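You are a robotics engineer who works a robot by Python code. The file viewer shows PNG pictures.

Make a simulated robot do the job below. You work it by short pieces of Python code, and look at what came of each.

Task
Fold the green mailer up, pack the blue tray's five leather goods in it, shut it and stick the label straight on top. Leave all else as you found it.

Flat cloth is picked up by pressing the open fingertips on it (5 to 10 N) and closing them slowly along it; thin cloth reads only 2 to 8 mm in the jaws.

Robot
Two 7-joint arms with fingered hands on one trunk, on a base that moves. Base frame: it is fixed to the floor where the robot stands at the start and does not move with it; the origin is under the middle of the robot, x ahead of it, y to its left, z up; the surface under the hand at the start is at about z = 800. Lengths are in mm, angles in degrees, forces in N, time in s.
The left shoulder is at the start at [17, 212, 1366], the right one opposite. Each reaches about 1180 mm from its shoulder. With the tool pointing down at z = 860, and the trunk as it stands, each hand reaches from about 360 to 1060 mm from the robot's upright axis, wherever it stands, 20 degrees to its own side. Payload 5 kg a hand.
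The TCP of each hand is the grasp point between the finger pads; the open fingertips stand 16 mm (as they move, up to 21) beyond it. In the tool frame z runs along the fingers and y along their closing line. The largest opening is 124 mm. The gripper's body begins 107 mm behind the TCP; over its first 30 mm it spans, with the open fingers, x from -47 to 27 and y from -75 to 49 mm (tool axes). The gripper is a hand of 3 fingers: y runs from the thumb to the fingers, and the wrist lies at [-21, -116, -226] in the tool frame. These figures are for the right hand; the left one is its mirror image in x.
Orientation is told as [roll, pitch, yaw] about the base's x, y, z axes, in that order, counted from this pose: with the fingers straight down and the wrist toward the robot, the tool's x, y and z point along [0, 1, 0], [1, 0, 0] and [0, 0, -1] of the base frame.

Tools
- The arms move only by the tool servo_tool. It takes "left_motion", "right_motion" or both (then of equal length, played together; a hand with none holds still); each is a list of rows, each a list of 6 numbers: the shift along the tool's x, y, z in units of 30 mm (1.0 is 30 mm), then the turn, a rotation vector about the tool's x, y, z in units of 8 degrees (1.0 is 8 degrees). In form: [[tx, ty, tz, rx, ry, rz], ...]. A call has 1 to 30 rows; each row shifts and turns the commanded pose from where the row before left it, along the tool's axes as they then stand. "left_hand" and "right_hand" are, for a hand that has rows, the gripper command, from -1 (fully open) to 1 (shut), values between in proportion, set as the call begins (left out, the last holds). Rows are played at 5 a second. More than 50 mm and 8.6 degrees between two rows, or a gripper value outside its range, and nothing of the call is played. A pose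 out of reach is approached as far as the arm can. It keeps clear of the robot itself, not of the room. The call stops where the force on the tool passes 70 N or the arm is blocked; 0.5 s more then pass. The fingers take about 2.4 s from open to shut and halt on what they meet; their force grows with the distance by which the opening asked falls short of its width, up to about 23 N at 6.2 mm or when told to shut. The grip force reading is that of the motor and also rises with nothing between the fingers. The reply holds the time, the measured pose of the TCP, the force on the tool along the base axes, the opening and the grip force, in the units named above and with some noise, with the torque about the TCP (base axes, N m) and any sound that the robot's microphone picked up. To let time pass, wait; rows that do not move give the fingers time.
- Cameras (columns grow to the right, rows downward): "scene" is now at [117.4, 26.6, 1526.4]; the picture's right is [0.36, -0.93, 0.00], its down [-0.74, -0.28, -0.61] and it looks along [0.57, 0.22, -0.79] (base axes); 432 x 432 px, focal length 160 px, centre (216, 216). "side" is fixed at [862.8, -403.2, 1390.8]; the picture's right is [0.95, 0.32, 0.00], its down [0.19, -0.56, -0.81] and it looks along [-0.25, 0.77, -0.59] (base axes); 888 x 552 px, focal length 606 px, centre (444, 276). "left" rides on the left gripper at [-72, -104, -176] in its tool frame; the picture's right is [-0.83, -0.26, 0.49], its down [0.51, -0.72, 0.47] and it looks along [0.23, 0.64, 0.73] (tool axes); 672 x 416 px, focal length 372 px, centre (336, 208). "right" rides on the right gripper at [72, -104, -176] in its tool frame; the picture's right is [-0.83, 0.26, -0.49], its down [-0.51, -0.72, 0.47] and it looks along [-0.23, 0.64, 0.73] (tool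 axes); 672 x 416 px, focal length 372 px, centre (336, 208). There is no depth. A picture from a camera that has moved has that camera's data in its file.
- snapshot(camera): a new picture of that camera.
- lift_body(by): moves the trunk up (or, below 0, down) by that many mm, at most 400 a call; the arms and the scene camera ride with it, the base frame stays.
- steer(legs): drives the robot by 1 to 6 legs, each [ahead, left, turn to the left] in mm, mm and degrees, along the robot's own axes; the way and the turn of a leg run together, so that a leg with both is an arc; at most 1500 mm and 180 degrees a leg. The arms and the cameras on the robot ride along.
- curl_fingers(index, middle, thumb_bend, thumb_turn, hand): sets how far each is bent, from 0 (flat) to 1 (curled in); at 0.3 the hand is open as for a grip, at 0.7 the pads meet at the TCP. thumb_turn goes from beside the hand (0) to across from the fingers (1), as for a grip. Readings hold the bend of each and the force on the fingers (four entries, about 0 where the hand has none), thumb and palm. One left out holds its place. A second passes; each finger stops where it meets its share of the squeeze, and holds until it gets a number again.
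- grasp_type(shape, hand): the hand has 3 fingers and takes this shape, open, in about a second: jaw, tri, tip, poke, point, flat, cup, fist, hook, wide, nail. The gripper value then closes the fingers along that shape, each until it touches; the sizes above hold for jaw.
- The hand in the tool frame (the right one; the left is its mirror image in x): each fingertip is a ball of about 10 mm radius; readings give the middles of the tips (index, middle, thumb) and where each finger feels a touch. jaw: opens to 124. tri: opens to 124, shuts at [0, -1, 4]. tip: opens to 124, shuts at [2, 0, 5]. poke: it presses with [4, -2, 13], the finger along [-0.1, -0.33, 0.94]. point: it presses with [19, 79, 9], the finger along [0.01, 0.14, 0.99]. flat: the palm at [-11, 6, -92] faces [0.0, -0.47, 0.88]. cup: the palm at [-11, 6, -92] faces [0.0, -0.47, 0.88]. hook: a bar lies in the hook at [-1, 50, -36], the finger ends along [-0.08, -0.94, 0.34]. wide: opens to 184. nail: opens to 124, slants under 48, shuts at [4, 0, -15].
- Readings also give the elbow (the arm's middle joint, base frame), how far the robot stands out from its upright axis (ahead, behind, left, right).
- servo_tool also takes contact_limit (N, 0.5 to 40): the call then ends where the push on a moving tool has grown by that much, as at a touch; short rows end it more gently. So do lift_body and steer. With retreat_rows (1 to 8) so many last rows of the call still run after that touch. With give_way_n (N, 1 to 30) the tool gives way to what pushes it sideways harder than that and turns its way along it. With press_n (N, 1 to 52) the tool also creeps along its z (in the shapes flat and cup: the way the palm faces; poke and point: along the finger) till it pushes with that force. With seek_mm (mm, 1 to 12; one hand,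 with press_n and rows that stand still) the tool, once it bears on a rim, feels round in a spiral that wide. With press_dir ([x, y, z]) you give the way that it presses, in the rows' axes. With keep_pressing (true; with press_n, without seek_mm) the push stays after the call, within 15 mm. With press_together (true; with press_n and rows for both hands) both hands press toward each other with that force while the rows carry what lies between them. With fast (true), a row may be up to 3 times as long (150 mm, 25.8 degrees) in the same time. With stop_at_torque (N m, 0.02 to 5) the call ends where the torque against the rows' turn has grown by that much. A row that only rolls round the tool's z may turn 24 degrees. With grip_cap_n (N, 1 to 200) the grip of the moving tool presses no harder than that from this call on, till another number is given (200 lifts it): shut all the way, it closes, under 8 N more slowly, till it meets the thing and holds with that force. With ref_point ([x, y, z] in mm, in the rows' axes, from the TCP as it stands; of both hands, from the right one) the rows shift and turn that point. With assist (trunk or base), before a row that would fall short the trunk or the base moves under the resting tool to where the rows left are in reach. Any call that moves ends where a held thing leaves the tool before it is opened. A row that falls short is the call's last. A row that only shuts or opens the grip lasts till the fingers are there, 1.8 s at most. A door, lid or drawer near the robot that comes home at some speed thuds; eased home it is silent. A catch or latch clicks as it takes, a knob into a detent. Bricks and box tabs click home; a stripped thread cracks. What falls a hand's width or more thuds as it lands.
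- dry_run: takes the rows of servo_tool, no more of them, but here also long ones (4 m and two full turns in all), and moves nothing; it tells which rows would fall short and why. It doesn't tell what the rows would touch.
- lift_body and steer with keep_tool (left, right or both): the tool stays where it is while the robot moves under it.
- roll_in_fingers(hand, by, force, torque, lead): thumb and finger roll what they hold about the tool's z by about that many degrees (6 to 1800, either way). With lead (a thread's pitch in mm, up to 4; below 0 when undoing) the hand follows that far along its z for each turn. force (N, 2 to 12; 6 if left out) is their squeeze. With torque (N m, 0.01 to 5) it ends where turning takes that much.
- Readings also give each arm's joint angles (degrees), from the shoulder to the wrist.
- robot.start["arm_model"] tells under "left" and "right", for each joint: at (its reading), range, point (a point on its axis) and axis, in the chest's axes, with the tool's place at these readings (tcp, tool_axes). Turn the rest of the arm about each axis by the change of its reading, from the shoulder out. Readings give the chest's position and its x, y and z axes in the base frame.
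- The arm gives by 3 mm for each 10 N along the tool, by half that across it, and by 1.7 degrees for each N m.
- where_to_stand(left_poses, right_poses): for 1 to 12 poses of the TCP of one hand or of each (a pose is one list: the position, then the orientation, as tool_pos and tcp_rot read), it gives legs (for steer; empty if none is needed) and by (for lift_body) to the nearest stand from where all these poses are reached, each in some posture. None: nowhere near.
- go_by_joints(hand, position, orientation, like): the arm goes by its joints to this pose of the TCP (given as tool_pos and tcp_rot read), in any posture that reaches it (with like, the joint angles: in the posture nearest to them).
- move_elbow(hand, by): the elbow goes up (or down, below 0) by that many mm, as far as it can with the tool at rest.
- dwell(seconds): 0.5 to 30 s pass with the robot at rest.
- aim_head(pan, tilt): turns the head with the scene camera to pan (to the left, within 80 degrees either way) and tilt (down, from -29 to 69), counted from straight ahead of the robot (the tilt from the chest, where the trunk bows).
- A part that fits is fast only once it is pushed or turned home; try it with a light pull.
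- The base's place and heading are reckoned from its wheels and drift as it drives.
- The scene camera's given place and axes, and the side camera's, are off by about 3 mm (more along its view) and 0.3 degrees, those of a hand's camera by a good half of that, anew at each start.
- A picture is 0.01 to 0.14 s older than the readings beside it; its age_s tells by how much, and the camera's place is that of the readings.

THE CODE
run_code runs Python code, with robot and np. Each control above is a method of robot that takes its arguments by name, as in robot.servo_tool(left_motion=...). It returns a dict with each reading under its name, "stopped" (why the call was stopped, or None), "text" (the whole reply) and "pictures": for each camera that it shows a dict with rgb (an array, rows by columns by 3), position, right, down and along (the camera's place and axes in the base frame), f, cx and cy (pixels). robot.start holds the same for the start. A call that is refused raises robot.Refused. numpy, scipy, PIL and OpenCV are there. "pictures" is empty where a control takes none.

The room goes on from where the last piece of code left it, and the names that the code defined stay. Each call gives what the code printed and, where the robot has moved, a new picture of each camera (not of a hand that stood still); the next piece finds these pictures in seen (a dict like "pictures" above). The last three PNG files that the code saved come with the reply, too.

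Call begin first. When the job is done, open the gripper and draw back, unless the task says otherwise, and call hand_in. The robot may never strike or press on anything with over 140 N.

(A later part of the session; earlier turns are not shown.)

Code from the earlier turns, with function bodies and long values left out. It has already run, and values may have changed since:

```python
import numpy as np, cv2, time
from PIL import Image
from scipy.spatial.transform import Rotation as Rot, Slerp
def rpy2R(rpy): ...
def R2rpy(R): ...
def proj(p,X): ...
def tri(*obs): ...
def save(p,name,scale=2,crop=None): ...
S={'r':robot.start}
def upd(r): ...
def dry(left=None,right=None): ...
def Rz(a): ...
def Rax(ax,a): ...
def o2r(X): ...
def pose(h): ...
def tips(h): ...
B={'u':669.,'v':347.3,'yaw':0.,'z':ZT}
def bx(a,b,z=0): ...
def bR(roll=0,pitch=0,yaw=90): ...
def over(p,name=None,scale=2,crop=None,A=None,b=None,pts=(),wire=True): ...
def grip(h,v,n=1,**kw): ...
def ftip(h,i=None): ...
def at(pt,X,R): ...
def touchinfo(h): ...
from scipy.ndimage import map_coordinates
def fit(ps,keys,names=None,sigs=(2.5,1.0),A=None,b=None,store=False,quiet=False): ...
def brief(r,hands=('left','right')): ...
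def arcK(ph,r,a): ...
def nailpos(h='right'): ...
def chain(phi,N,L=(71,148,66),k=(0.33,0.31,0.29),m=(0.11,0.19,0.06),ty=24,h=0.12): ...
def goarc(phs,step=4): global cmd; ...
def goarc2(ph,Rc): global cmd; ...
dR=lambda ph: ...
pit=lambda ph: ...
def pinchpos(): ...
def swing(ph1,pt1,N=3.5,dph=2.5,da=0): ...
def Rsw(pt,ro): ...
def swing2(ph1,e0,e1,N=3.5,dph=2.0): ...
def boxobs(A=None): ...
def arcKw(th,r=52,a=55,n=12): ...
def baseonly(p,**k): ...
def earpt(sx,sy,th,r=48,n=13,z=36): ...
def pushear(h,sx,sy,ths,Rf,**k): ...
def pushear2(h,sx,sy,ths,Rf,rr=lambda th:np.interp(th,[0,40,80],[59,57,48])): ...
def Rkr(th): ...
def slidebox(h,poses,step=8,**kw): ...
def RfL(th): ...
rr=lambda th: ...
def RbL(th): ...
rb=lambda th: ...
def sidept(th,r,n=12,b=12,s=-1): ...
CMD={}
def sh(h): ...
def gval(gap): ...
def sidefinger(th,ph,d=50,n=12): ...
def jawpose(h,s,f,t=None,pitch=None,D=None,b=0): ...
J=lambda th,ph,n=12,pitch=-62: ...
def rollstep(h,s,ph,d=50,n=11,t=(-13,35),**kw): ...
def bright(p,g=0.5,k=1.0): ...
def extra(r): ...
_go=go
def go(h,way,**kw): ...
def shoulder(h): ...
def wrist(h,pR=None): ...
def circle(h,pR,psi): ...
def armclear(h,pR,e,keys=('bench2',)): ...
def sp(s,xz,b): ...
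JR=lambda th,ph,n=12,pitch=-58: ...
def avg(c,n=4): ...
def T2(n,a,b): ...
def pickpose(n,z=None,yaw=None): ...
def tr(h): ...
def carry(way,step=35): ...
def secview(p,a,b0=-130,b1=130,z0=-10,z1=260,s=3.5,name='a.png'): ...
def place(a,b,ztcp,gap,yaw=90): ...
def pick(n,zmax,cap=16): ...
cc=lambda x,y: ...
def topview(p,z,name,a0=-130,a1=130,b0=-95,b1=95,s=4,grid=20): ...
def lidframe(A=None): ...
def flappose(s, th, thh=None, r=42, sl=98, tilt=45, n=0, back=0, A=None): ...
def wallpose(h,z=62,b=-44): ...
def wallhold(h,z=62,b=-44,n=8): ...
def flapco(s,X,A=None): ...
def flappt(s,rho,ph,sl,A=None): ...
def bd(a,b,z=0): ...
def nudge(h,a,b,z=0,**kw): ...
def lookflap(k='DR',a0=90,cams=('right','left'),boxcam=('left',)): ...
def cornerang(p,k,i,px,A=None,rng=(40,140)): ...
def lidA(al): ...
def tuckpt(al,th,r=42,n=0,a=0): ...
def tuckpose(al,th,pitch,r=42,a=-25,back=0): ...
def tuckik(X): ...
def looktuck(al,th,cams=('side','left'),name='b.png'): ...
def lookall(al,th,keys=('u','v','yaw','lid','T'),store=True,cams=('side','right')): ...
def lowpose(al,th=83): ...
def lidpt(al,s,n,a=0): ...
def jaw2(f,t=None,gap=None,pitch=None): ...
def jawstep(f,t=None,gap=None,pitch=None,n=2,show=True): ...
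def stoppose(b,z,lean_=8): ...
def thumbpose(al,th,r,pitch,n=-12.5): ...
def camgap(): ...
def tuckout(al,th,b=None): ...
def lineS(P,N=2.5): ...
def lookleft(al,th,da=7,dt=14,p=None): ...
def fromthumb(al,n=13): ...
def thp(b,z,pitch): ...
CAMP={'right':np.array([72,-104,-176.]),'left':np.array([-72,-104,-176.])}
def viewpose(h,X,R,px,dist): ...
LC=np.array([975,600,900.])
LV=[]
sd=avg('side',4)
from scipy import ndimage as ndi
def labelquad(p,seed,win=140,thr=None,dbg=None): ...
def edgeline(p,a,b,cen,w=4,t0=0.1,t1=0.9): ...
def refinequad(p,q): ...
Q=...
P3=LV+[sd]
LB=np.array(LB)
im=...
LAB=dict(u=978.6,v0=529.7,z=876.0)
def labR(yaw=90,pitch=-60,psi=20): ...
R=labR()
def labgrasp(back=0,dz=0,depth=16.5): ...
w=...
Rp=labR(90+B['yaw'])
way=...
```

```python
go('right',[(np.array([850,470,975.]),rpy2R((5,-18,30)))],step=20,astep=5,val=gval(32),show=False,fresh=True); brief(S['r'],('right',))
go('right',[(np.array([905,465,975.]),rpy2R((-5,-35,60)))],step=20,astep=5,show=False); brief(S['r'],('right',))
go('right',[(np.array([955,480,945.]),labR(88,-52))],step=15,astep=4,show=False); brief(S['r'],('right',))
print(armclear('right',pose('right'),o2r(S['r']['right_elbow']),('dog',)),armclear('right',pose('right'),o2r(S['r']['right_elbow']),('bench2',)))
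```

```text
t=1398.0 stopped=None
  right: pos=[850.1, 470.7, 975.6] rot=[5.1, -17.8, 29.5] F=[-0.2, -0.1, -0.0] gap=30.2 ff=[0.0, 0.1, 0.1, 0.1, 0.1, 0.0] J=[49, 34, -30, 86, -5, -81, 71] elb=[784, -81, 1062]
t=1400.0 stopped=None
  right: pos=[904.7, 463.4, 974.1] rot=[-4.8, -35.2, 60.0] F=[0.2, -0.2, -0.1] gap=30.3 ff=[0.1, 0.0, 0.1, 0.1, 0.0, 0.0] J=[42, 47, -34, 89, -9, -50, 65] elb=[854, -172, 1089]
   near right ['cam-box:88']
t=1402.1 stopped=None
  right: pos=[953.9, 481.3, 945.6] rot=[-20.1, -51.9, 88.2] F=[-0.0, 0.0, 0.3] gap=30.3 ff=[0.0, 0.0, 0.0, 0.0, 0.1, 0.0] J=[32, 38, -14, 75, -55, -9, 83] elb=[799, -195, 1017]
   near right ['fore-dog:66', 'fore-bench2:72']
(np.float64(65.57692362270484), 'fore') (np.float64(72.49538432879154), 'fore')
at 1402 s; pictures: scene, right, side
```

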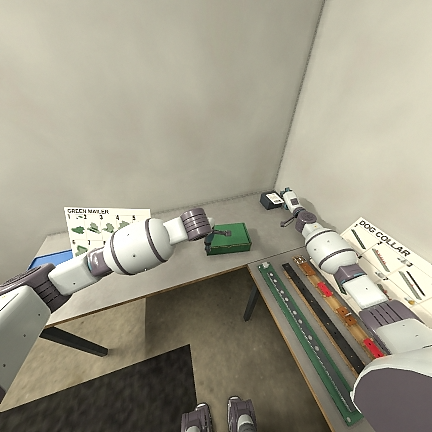

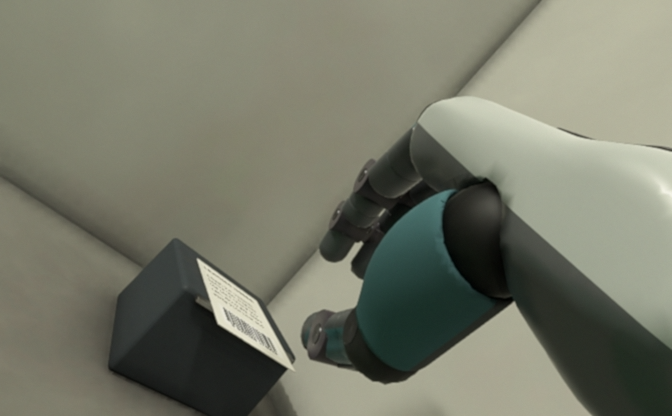

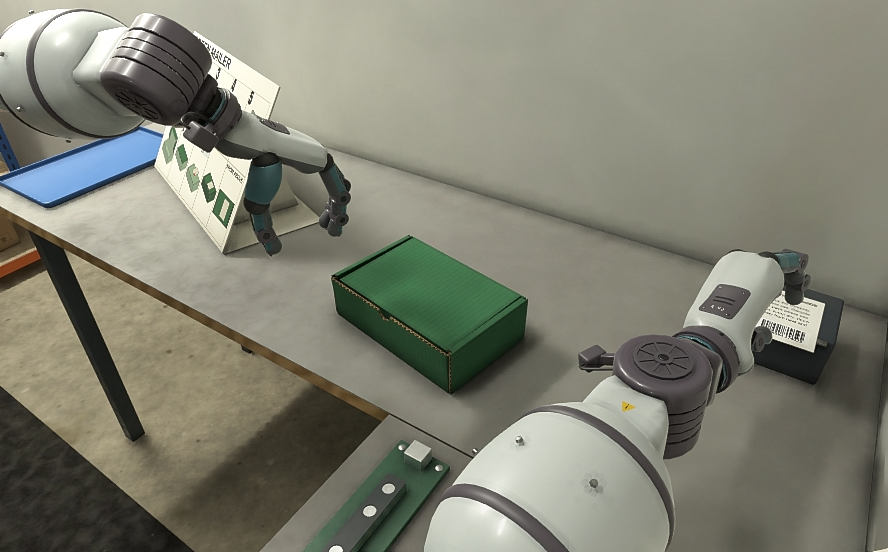

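```python
r=upd(robot.move_elbow(hand='right',by=50)); brief(r,('right',)); CMD['right']=None
def ac(): 
    e=o2r(S['r']['right_elbow']); return [(k,round(armclear('right',pose('right'),e,(k,))[0])) for k in ('dog','bench2')]
go('right',labgrasp(42,35),step=10,astep=3,show=False); brief(S['r'],('right',)); print(ac())
if min(c for k,c in ac())>25:
    go('right',labgrasp(35,0),step=6,astep=3,show=False); brief(S['r'],('right',)); print(ac())
print(tips('right').round(1))
p=avg('right',3); over(p,'a.png',2,wire=False,pts=[(940.3,529.7,876),(1017,529.7,876),(1017,644.7,876),(940.3,644.7,876),(930,556,872)])
```

```text
t=1403.2 stopped=None
  right: pos=[954.1, 481.4, 945.5] rot=[-20.1, -52.0, 88.2] F=[0.1, -0.9, -0.2] gap=30.3 ff=[0.0, 0.1, 0.0, 0.0, 0.0, 0.0] J=[36, 47, -31, 74, -64, -18, 106] elb=[849, -197, 1069]
   near right ['fore-dog:57', 'wrist-bench2:85']
t=1404.8 stopped=None
  right: pos=[977.6, 500.1, 915.1] rot=[-20.4, -59.8, 90.2] F=[0.1, 0.4, -0.4] gap=30.3 ff=[0.0, 0.1, 0.0, 0.0, 0.0, 0.0] J=[42, 44, -38, 60, -107, -26, 152] elb=[833, -156, 1068]
   near right ['fore-dog:30', 'wrist-bench2:32']
[('dog', 30), ('bench2', 32)]
t=1406.7 stopped=None
  right: pos=[976.2, 508.6, 877.1] rot=[-19.5, -59.9, 89.5] F=[0.0, 0.0, -0.3] gap=30.3 ff=[0.0, 0.0, 0.0, 0.0, 0.1, 0.1] J=[45, 41, -43, 52, -111, -30, 159] elb=[819, -134, 1063]
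   near right ['fore-dog:26', 'wrist-bench2:9']
[('dog', 26), ('bench2', 9)]
[[971.  527.5 895.1]
 [993.3 520.6 899.3]
 [977.6 498.9 852.4]]
at 1407 s; pictures: scene, right, side, a.png
```

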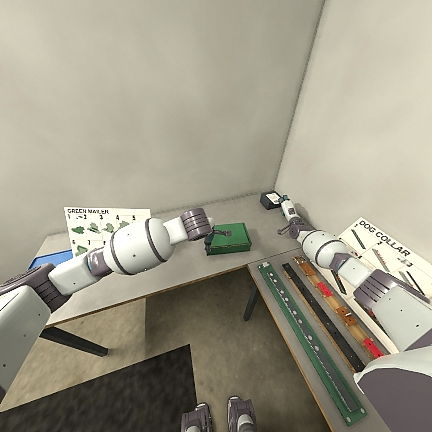

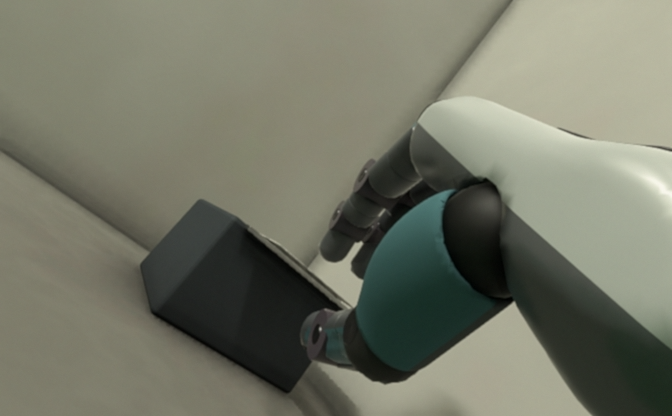

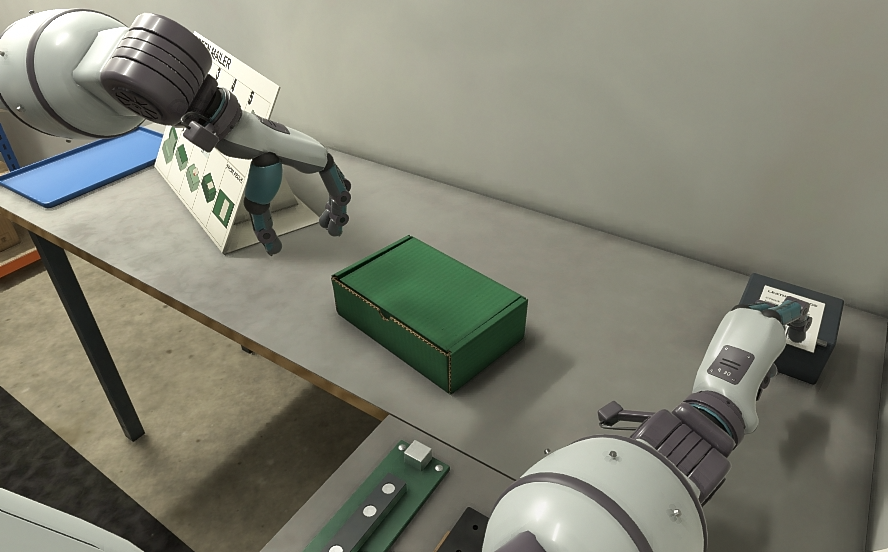

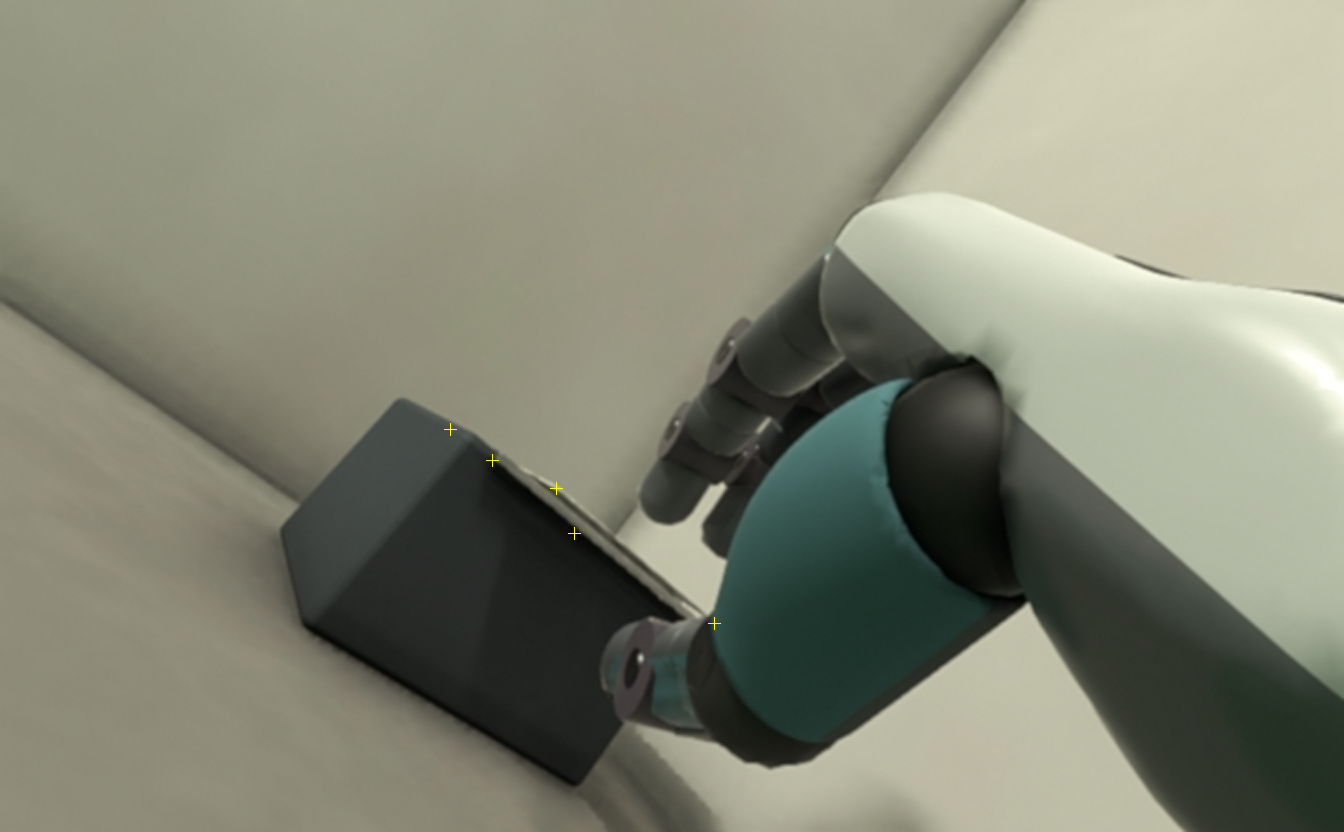

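```python
r=go('right',labgrasp(0,1.5,17.5),step=3,contact_limit=1.5,show=False); brief(r,('right',)); print(ac(),tips('right').round(1).tolist())
p=avg('right',2); save(p,'a.png',3,crop=(180,150,480,400))
if not r['stopped']:
    r=grip('right',1,6,grip_cap_n=6); print(tips('right').round(1).tolist()); touchinfo('right')
    save(avg('right',2),'b.png',3,crop=(180,150,480,400)); save(avg('side',2),'c.png',5,crop=(700,250,870,400))
```

```text
t=1409.7 stopped=None
  right: pos=[976.0, 542.5, 878.4] rot=[-20.3, -60.1, 90.2] F=[-0.1, 0.2, -0.3] gap=30.3 ff=[0.0, 0.1, 0.1, 0.0, 0.0, 0.0] J=[51, 38, -48, 44, -115, -31, 164] elb=[803, -90, 1075]
   near right ['fore-dog:35', 'knuck-disp:68', 'fore-bench2:22']
[('dog', 35), ('bench2', 22)] [[970.7, 561.3, 896.4], [993.0, 554.4, 900.8], [977.6, 532.9, 853.7]]
t=1411.9 stopped=None
  right: pos=[975.8, 542.2, 878.8] rot=[-20.2, -60.5, 90.1] F=[0.0, -0.1, 0.6] gap=0.9 ff=[7.3, 0.1, 0.0, 0.0, 5.9, 0.0] J=[51, 38, -48, 43, -115, -32, 164] elb=[803, -90, 1075]
   near right ['fore-dog:34', 'knuck-disp:69', 'fore-bench2:21']
[[969.3, 553.8, 882.7], [992.5, 544.0, 885.1], [976.1, 539.0, 866.9]]
  tips [[969.3, 553.8, 882.7], [992.5, 544.0, 885.1], [976.1, 539.0, 866.9]] touch [([969.6, 553.9, 875.7], [0.9, -6.0, 3.5]), None, ([973.2, 531.5, 875.0], [-0.9, 3.3, -10.9])]
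at 1412 s; pictures: scene, right, side, a.png, b.png, c.png
```

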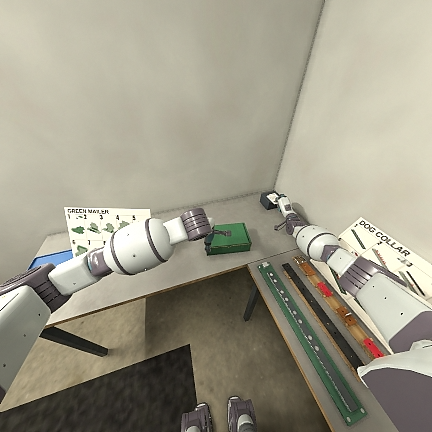

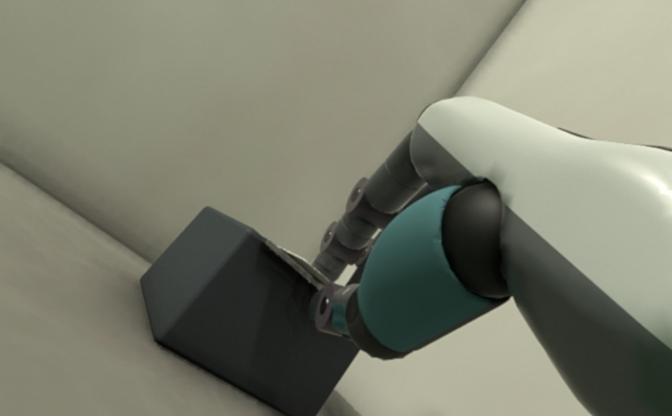

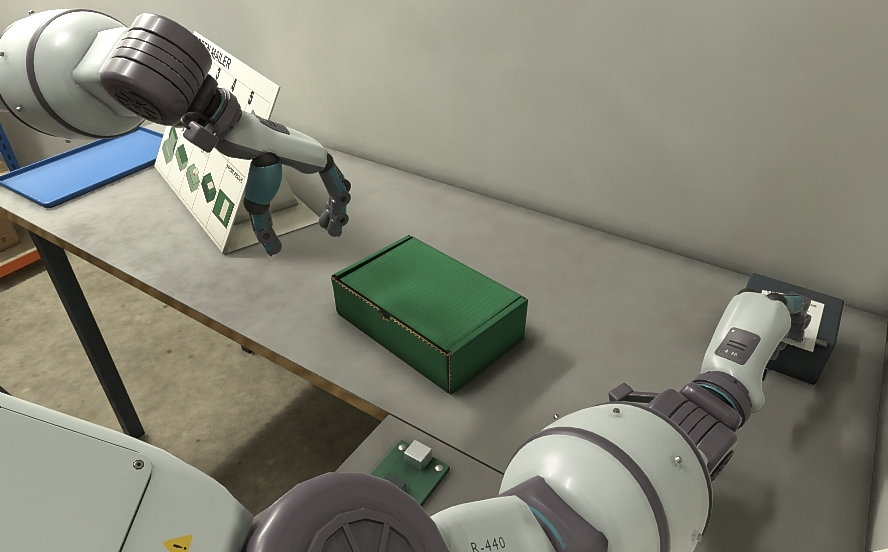

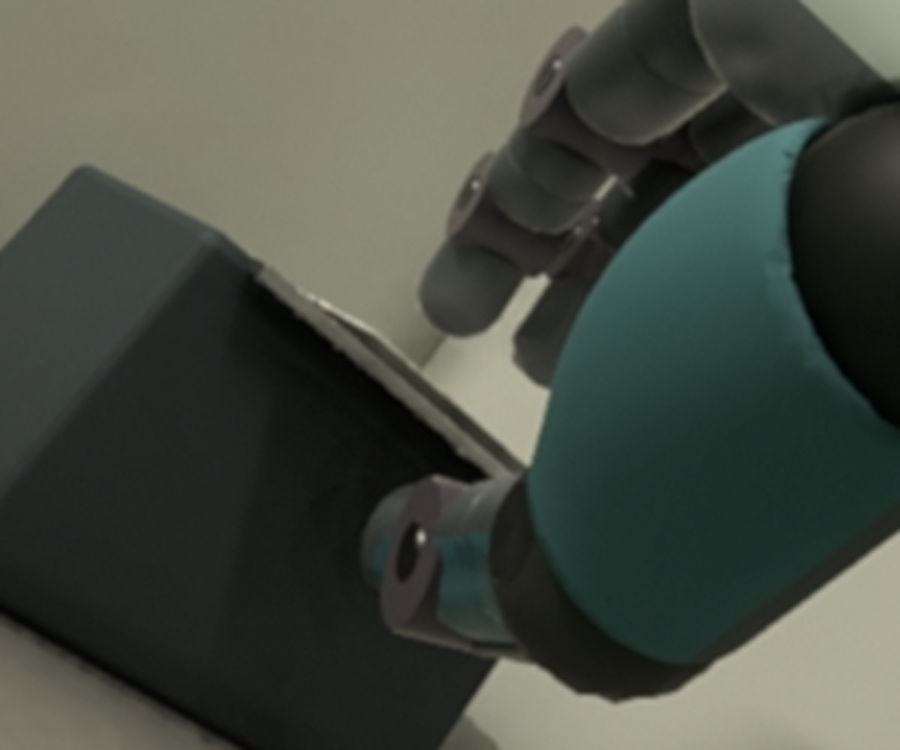

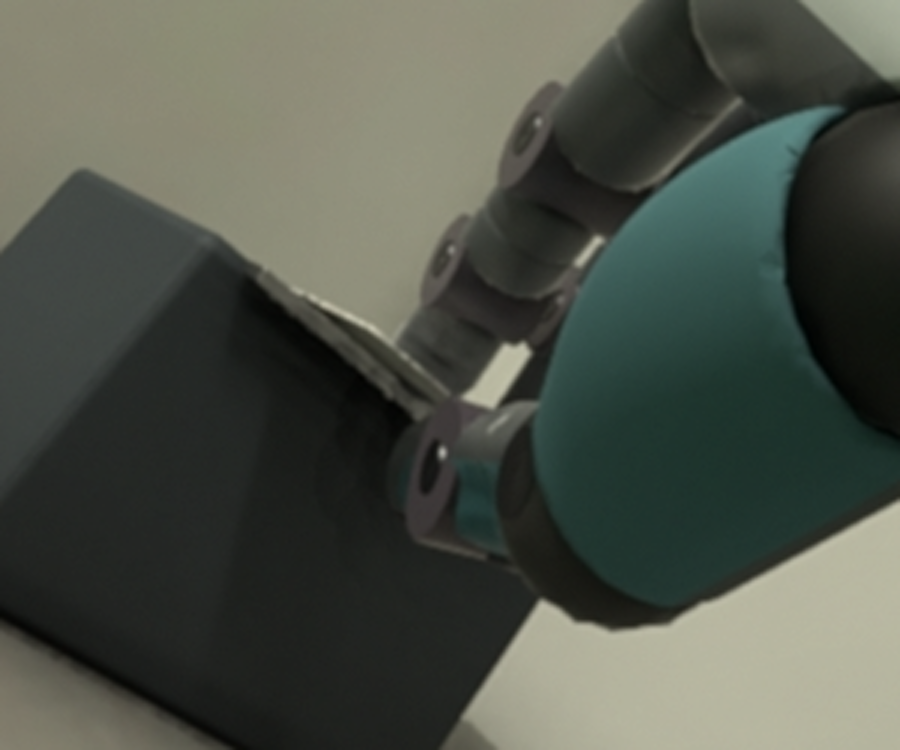

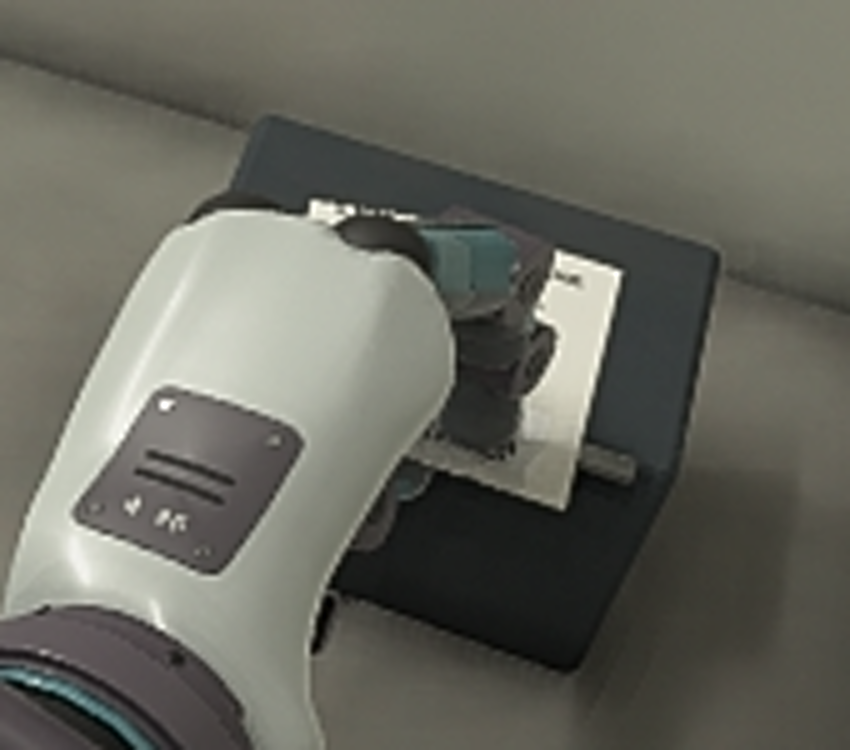

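```python
grip('right',1,2,grip_cap_n=10,quiet=True); touchinfo('right')
p0,R0_=labgrasp(0,1.5,17.5); CMD['right']=(p0,R0_)
for dv,dz in ((-2,2),(-4,4),(-7,7),(-11,11)):
    r=_go('right',(p0+[0,dv,dz],R0_),step=1.5,show=False); print(dv,dz,(S['TR']@r.get('right_mean force',r['right_ft_force'])).round(1),r['right_finger forces'],r['stopped']); touchinfo('right')
    for l in r['text'].split('\n'):
        if any(w in l for w in ('sound','heard','click','thud','microphone','short')): print('  !!',l)
    if np.linalg.norm(r['right_ft_force'])>9 or r['stopped']: break
save(avg('right',2),'b.png',3,crop=(180,150,480,400)); save(avg('side',2),'c.png',5,crop=(700,250,870,400))
```

```text
tips [[968.6, 554.8, 883.3], [990.8, 544.5, 884.7], [977.0, 539.4, 867.3]] touch [([968.3, 554.1, 875.8], [1.3, -6.9, 2.8]), ([989.6, 550.1, 876.2], [4.2, -4.6, 8.2]), ([972.0, 532.5, 875.1], [1.3, 3.3, -11.0])]
-2 2 [-0.3  0.5  1.8] [9.2, 1.4, 0.0, 0.0, 9.7, 0.0] None
  tips [[969.7, 552.4, 883.5], [991.9, 542.0, 884.9], [978.1, 537.1, 867.5]] touch [([969.9, 552.9, 876.6], [1.1, -5.8, 3.6]), ([990.0, 548.4, 876.8], [5.0, -4.0, 8.3]), ([973.1, 529.7, 876.0], [1.0, 3.8, -11.7])]
-4 4 [0.3 0.7 1.9] [9.3, 1.5, 0.0, 0.1, 8.9, 0.0] None
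  tips [[971.0, 550.1, 886.7], [993.3, 539.8, 888.1], [979.5, 534.7, 870.7]] touch [([971.0, 549.5, 880.2], [0.9, -6.0, 2.5]), ([991.9, 544.1, 879.4], [4.0, -5.4, 7.1]), ([975.0, 528.9, 879.1], [1.0, 4.4, -10.2])]
-7 7 [0.1 1.  1.3] [8.0, 1.0, 0.0, 0.0, 7.8, 0.0] None
  tips [[970.3, 546.9, 889.9], [992.5, 536.6, 891.3], [978.2, 531.8, 874.9]] touch [([970.2, 546.1, 881.9], [1.2, -7.4, 3.0]), ([992.3, 536.1, 882.8], [1.5, -7.6, 3.5]), ([975.6, 527.0, 883.5], [-0.4, 5.1, -8.8])]
-11 11 [0.2 0.4 1. ] [7.0, 1.1, 0.1, 0.0, 7.1, 0.0] None
  tips [[969.6, 543.1, 894.1], [991.9, 532.7, 895.5], [977.6, 527.9, 879.1]] touch [([969.4, 541.9, 886.0], [1.3, -7.6, 2.7]), ([992.3, 532.5, 886.9], [1.0, -7.6, 4.0]), ([976.6, 526.3, 887.3], [-1.0, 6.3, -5.4])]
at 1417 s; pictures: scene, right, side, b.png, c.png
```

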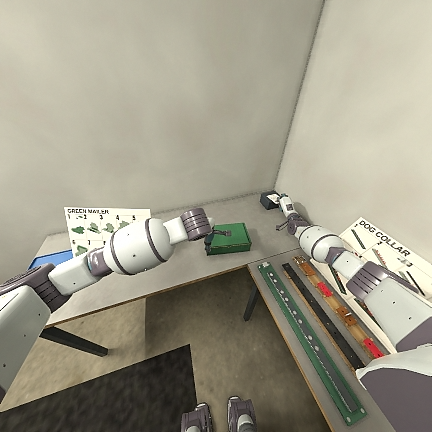

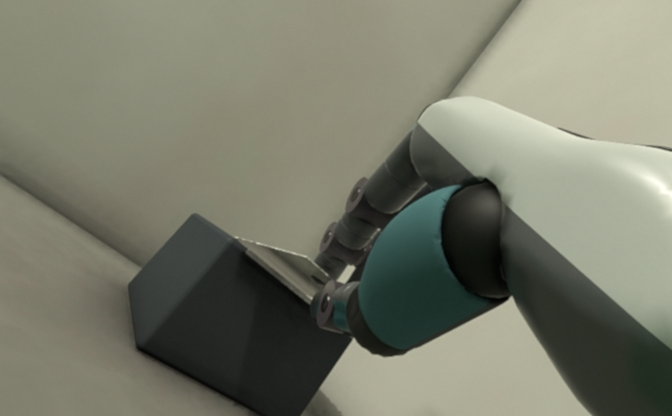

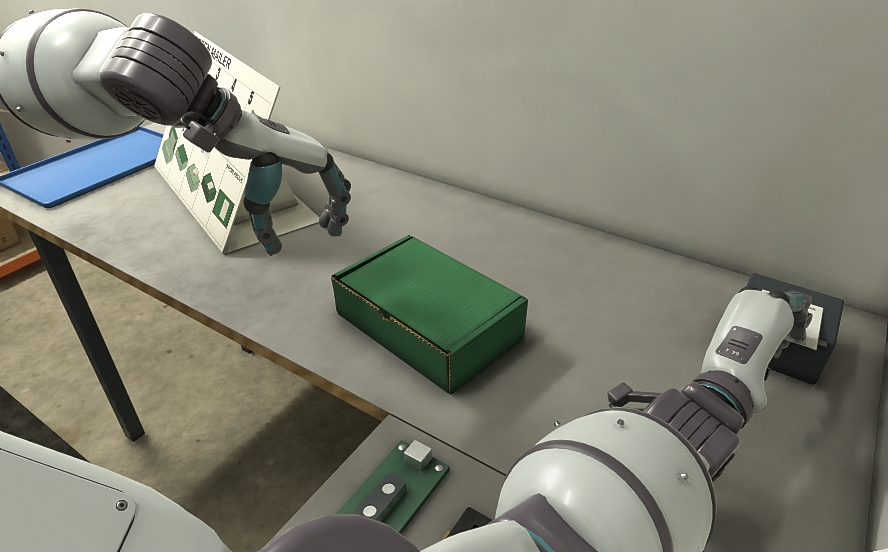

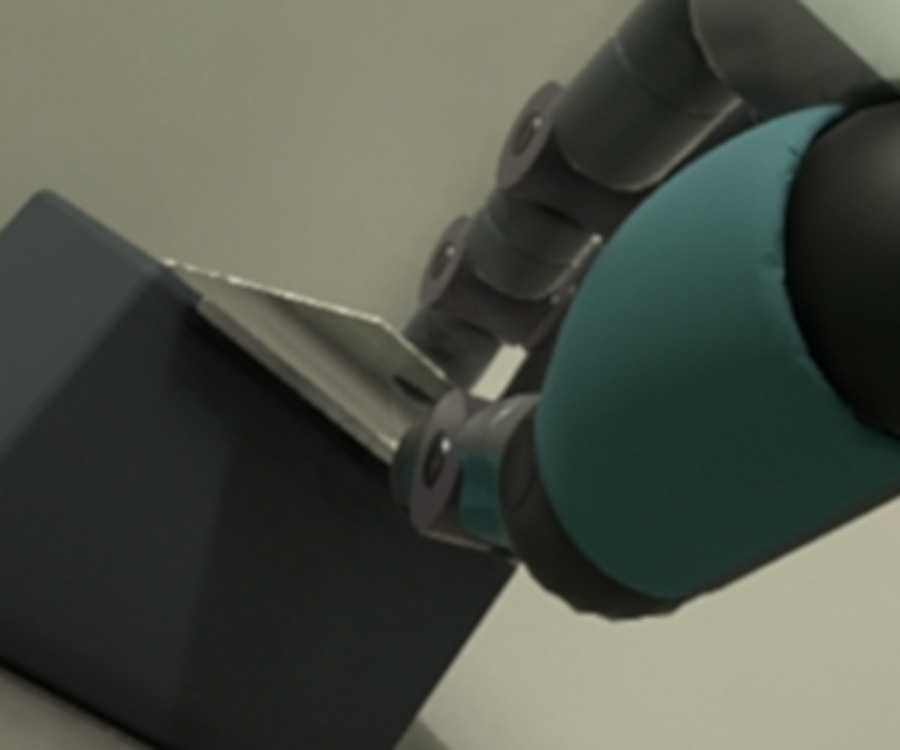

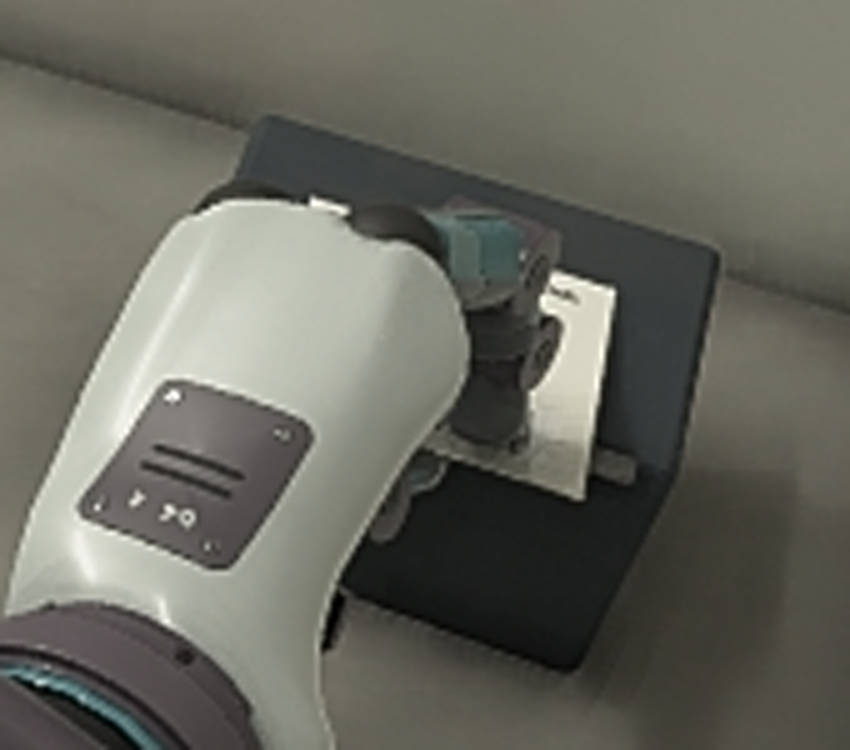

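```python
for dv,dz in ((-11,20),(-10,30),(-8,42),(-6,55),(-6,70)):
    r=_go('right',(p0+[0,dv,dz],R0_),step=2.5,show=False); print(dv,dz,(S['TR']@r.get('right_mean force',r['right_ft_force'])).round(1),r['right_finger forces'],r['right_finger_gap'],r['stopped'],ftip('right').round(1).tolist())
    if r['right_finger forces'][4]<3 or r['stopped']: break
touchinfo('right'); brief(r,('right',))
save(avg('right',2),'b.png',3,crop=(180,150,480,400)); save(avg('side',2),'c.png',5,crop=(700,220,888,400))
```

```text
-11 20 [-0.1  0.2  0.2] [5.7, 1.5, 0.0, 0.0, 6.7, 0.1] 0.3 None [[8.8, 8.1, 5.0], [-15.2, 5.5, 3.8], [-0.4, -11.1, 2.6]]
-10 30 [-0.2  0.2  0.1] [5.0, 2.4, 0.0, 0.0, 7.1, 0.1] 0.3 None [[9.4, 6.7, 4.9], [-15.2, 5.5, 3.8], [0.3, -9.8, 2.8]]
-8 42 [0.3 0.1 0.2] [4.7, 3.0, 0.1, 0.1, 7.4, 0.1] 0.3 None [[9.4, 6.7, 4.9], [-15.3, 6.4, 3.5], [0.3, -9.8, 2.8]]
-6 55 [-0.3  0.2 -0.4] [4.7, 2.7, 0.1, 0.0, 7.5, 0.1] 0.4 None [[9.4, 5.9, 4.7], [-15.3, 6.4, 3.5], [0.3, -9.8, 2.8]]
-6 70 [-0.1 -0.3  0.1] [4.6, 2.5, 0.0, 0.0, 7.2, 0.0] 0.0 None [[7.9, 6.5, 5.0], [-15.3, 6.4, 3.5], [0.3, -9.8, 2.8]]
  tips [[970.2, 547.1, 950.7], [991.5, 539.0, 955.4], [976.6, 534.9, 938.9]] touch [([970.4, 543.1, 944.7], [-0.4, -7.2, -0.4]), ([991.8, 534.9, 948.3], [-0.3, -8.1, 0.1]), ([977.1, 538.6, 945.3], [-0.5, 7.3, 0.2])]
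t=1425.3 stopped=None
  right: pos=[975.9, 537.5, 948.8] rot=[-20.3, -60.1, 90.3] F=[-0.1, -0.3, 0.1] gap=0.0 ff=[4.6, 2.5, 0.0, 0.0, 7.2, 0.0] J=[46, 42, -38, 57, -107, -23, 151] elb=[826, -128, 1080]
   near right ['fore-dog:45', 'fore-bench2:77']
at 1425 s; pictures: scene, right, side, b.png, c.png
```

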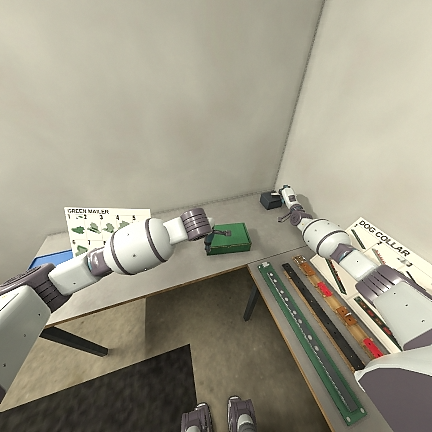

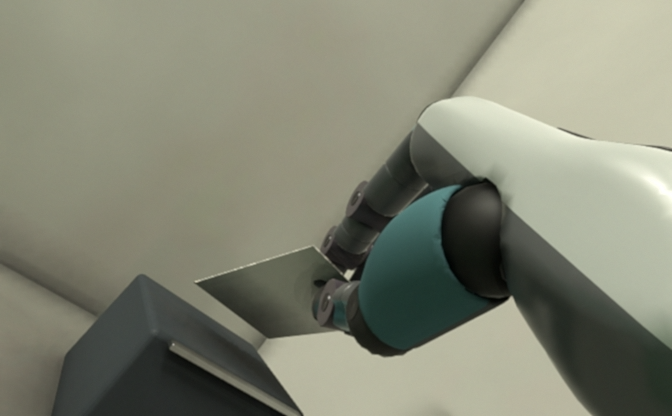

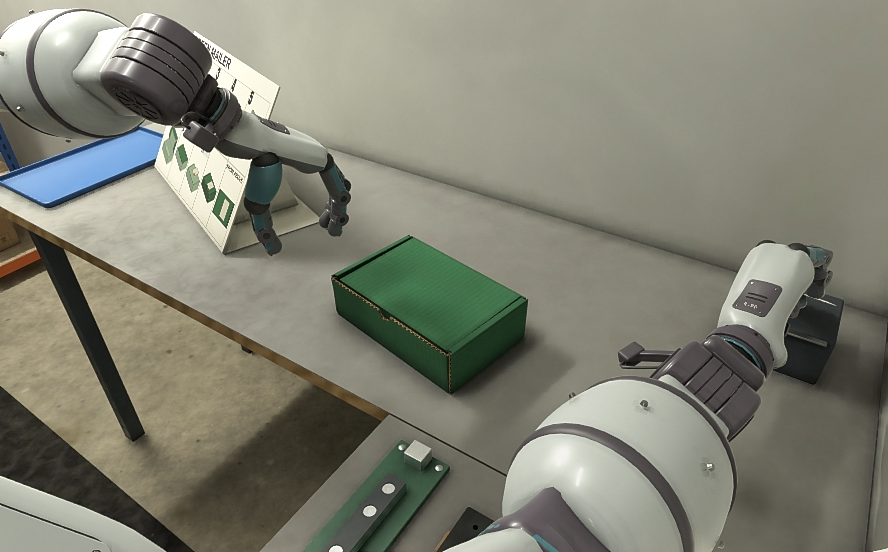

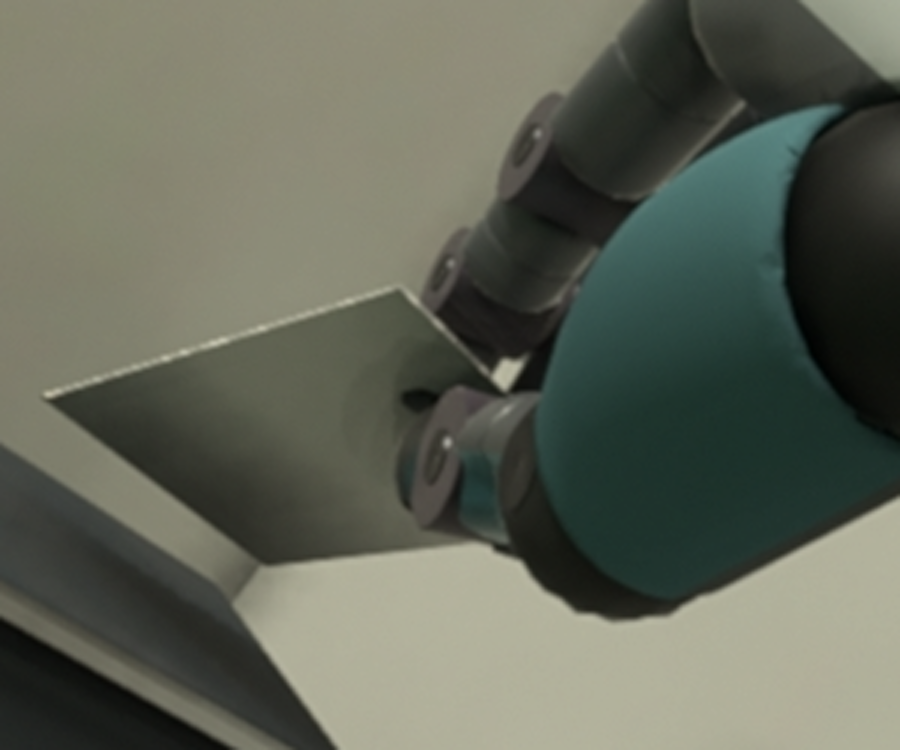

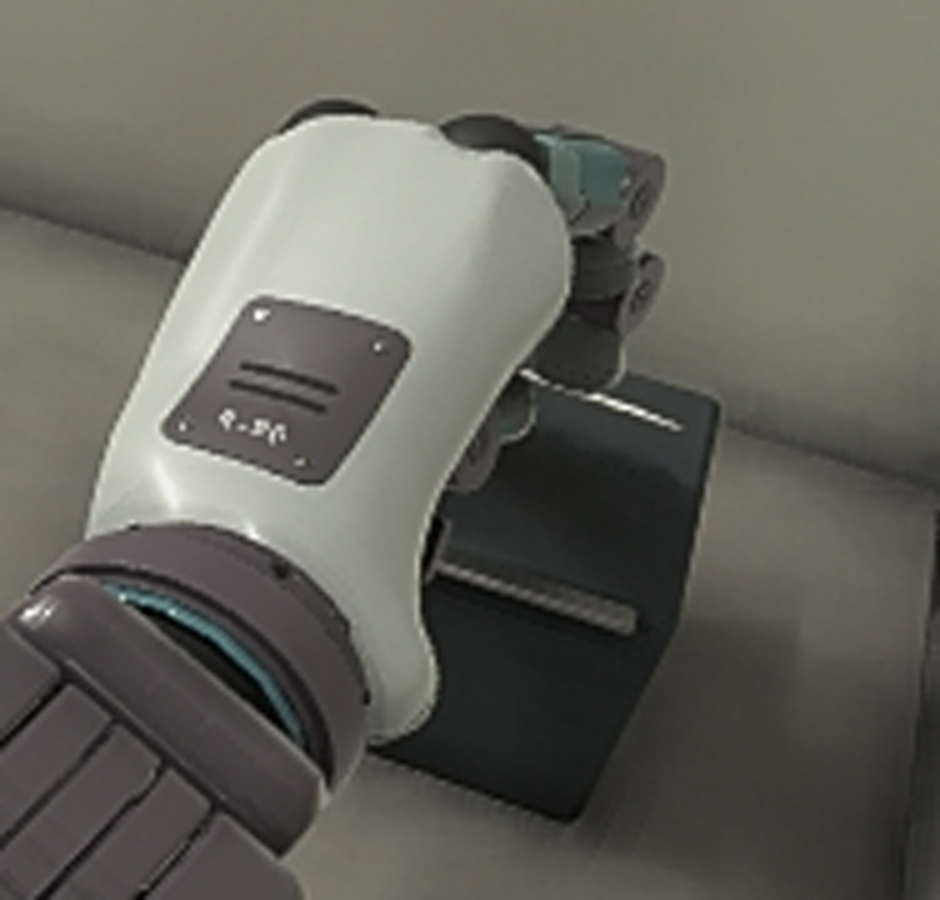

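```python
from scipy.optimize import least_squares
LW,LL=76.4,115.0
def labcorners(X,R): return np.array([X+R@[sx*LW/2,sy*LL/2,0] for sx,sy in ((-1,1),(1,1),(1,-1),(-1,-1))])  # far-left, far-right, near-right, near-left
def edgepts(p,a,b,t0,t1,w=3,n=30,sign=0,cen=None):
    im=np.asarray(p['rgb']).astype(np.float32); g=im[...,0]*.5+im[...,2]*.5
    a=np.array(a,float); b=np.array(b,float); d=(b-a)/np.linalg.norm(b-a); nn=np.array([-d[1],d[0]])
    if cen is not None: nn*=np.sign(nn@((a+b)/2-cen))
    P=[]; ss=np.arange(-w,w+.01,0.25)
    for t in np.linspace(t0,t1,n):
        X=a+t*(b-a)+ss[:,None]*nn; v=map_coordinates(g,[X[:,1]-.5,X[:,0]-.5],order=1,mode='nearest'); gr=np.gradient(ndi.gaussian_filter1d(v,2))
        gr=abs(gr) if sign==0 else sign*gr; j=gr.argmax(); sel=slice(max(0,j-4),j+5); wt=np.clip(gr[sel],0,None)**2
        if wt.sum()>0: P.append(a+t*(b-a)+nn*(ss[sel]@wt/wt.sum()))
    return np.array(P)
def linres(p,C,i,P):
    q=proj(p,C[[i,(i+1)%4]]); d=(q[1]-q[0])/np.linalg.norm(q[1]-q[0]); return (P-q[0])@np.array([-d[1],d[0]])
def inhand(p=None,show=True):
    p=p or avg('right',4); ph,Rh=pose('right')
    cen=np.array([280,295.])
    E={0:edgepts(p,(195,282),(268,338),.1,.85,sign=1,cen=cen),1:edgepts(p,(268,338),(340,331),.1,.85,sign=1,cen=cen),2:edgepts(p,(313,246),(348,280),.1,.85,sign=1,cen=cen),3:edgepts(p,(195,282),(313,246),.08,.92,sign=1,cen=cen)}
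    R0l=Rax([0,1,0],-20)@np.array([[-1,0,0],[0,0,1],[0,1,0.]]).T
    def un(x): Rl=Rot.from_rotvec(x[3:]/100).as_matrix()@R0l; return x[:3],Rl
    def res(x):
        X,Rl=un(x); C=labcorners(X,Rl)@Rh.T+ph
        return np.concatenate([linres(p,C,i,P) for i,P in E.items()]+[[2*(np.array([0,-2.0,3.5])-X)@Rl[:,2]]])
    o=least_squares(res,np.array([-14,-2,42,0,0,0.]),loss='soft_l1',f_scale=0.4); X,Rl=un(o.x)
    if show: print('in hand',X.round(1),Rl.round(3).tolist(),'rms',np.sqrt(np.mean(res(o.x)**2)).round(2),'plane miss',res(o.x)[-1].round(1)/2)
    over(p,'a.png',4,crop=(170,220,400,370),wire=False,pts=labcorners(X,Rl)@Rh.T+ph)
    return X,Rl
LH=inhand()
def labnow():
    ph,Rh=pose('right'); return ph+Rh@LH[0],Rh@LH[1]
X,Rl=labnow(); print(labcorners(X,Rl).round(1), 'pinch from near edge',((np.array([0,-2,3.5])-LH[0])@LH[1]+[0,LL/2,0]).round(1))
```

```text
in hand [12.6 -2.1 45. ] [[-0.939, 0.341, -0.029], [-0.037, -0.018, 0.999], [0.341, 0.94, 0.03]] rms 0.19 plane miss -0.8
[[ 941.4  626.9  895.3]
 [1017.7  625.4  893.1]
 [1017.6  526.8  952.2]
 [ 941.2  528.2  954.4]] pinch from near edge [-2.3 14.2 -0.8]
at 1425 s; pictures: a.png
```

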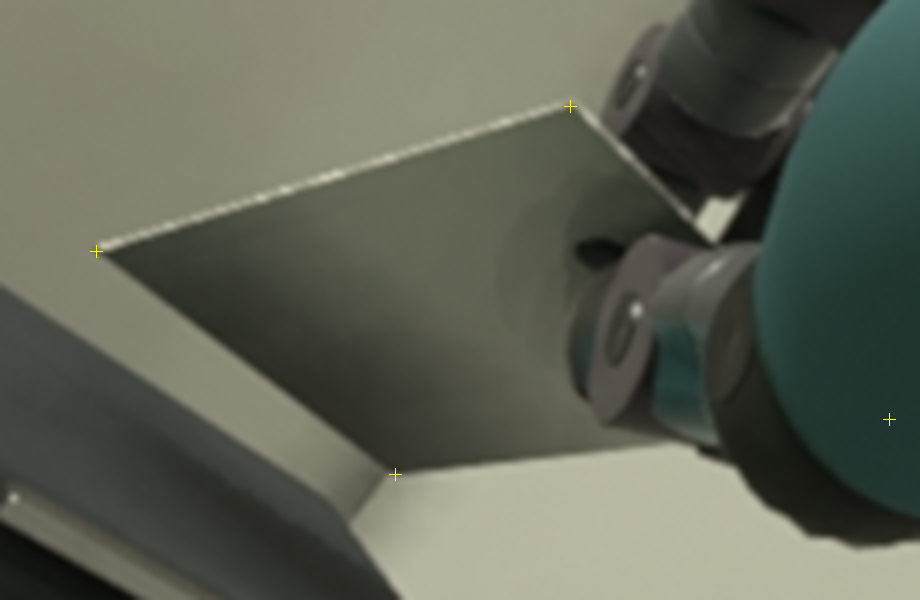

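```python
go('left',[(bx(-110,-30,190),bR(0,0,45)),(bx(-70,65,185),bR(0,0,0))],step=20,astep=5,fresh=True,show=False,val=gval(28)); brief(S['r'],('left',))
ps={c:avg(c,4) for c in ('side','left')}
A_,b_=fit(ps['left'],['u','v','yaw'],['F','L','R','L1','R1','lid'])
A_,b2=fit(ps['side'],['u','v','yaw'],['F','L','R','L1','R1','lid'])
over(ps['left'],'a.png',2,b=b_); 
def topv(p,z=72,b=None,s=4,name=None,rng=(-135,135,-100,100)):
    b={**B,**(b or {})}
    aa=np.arange(rng[0],rng[1],1/s)+.5/s; bb=np.arange(rng[3],rng[2],-1/s)-.5/s; A2,B2=np.meshgrid(aa,bb)
    P=np.stack([A2,B2,np.full_like(A2,z)],-1)@Rz(b['yaw']).T+[b['u'],b['v'],b['z']]
    uv=proj(p,P).astype(np.float32)-0.5; im=cv2.remap(np.asarray(p['rgb']),uv[...,0],uv[...,1],cv2.INTER_CUBIC)
    def pl(pts,c): cv2.polylines(im,[np.round((np.array([[(x-rng[0])*s,(rng[3]-y)*s] for x,y in pts])-.5)*8).astype(np.int32)],True,c,1,cv2.LINE_AA,3)
    pl([(-120.5,-81),(120.5,-81),(120.5,82),(-120.5,82)],(255,60,60)); pl([(20-LW/2,2-LL/2),(20+LW/2,2-LL/2),(20+LW/2,2+LL/2),(20-LW/2,2+LL/2)],(255,255,0))
    if name: Image.fromarray(im).save(name)
    return im
Image.fromarray(np.hstack([topv(ps['left'],b=b_,s=3.3),topv(ps['side'],b=b2,s=3.3)])).save('b.png')
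```

```text
t=1429.4 stopped=None
  left: pos=[489.3, 460.9, 988.3] rot=[-0.1, -0.3, -10.4] F=[0.2, 0.5, -0.2] gap=28.8 ff=[0.0, 0.0, 0.0, 0.0, 0.1, 0.0] J=[79, 17, -69, 65, 93, -69, -51] elb=[42, 213, 1200]
   near left ['fore-card:90']
fit ['left'] {'u': 539.7, 'v': 383.3, 'yaw': -11.3} 388
fit ['side'] {'u': 546.4, 'v': 386.8, 'yaw': -10.6} 564
at 1429 s; pictures: scene, left, side, a.png, b.png
```

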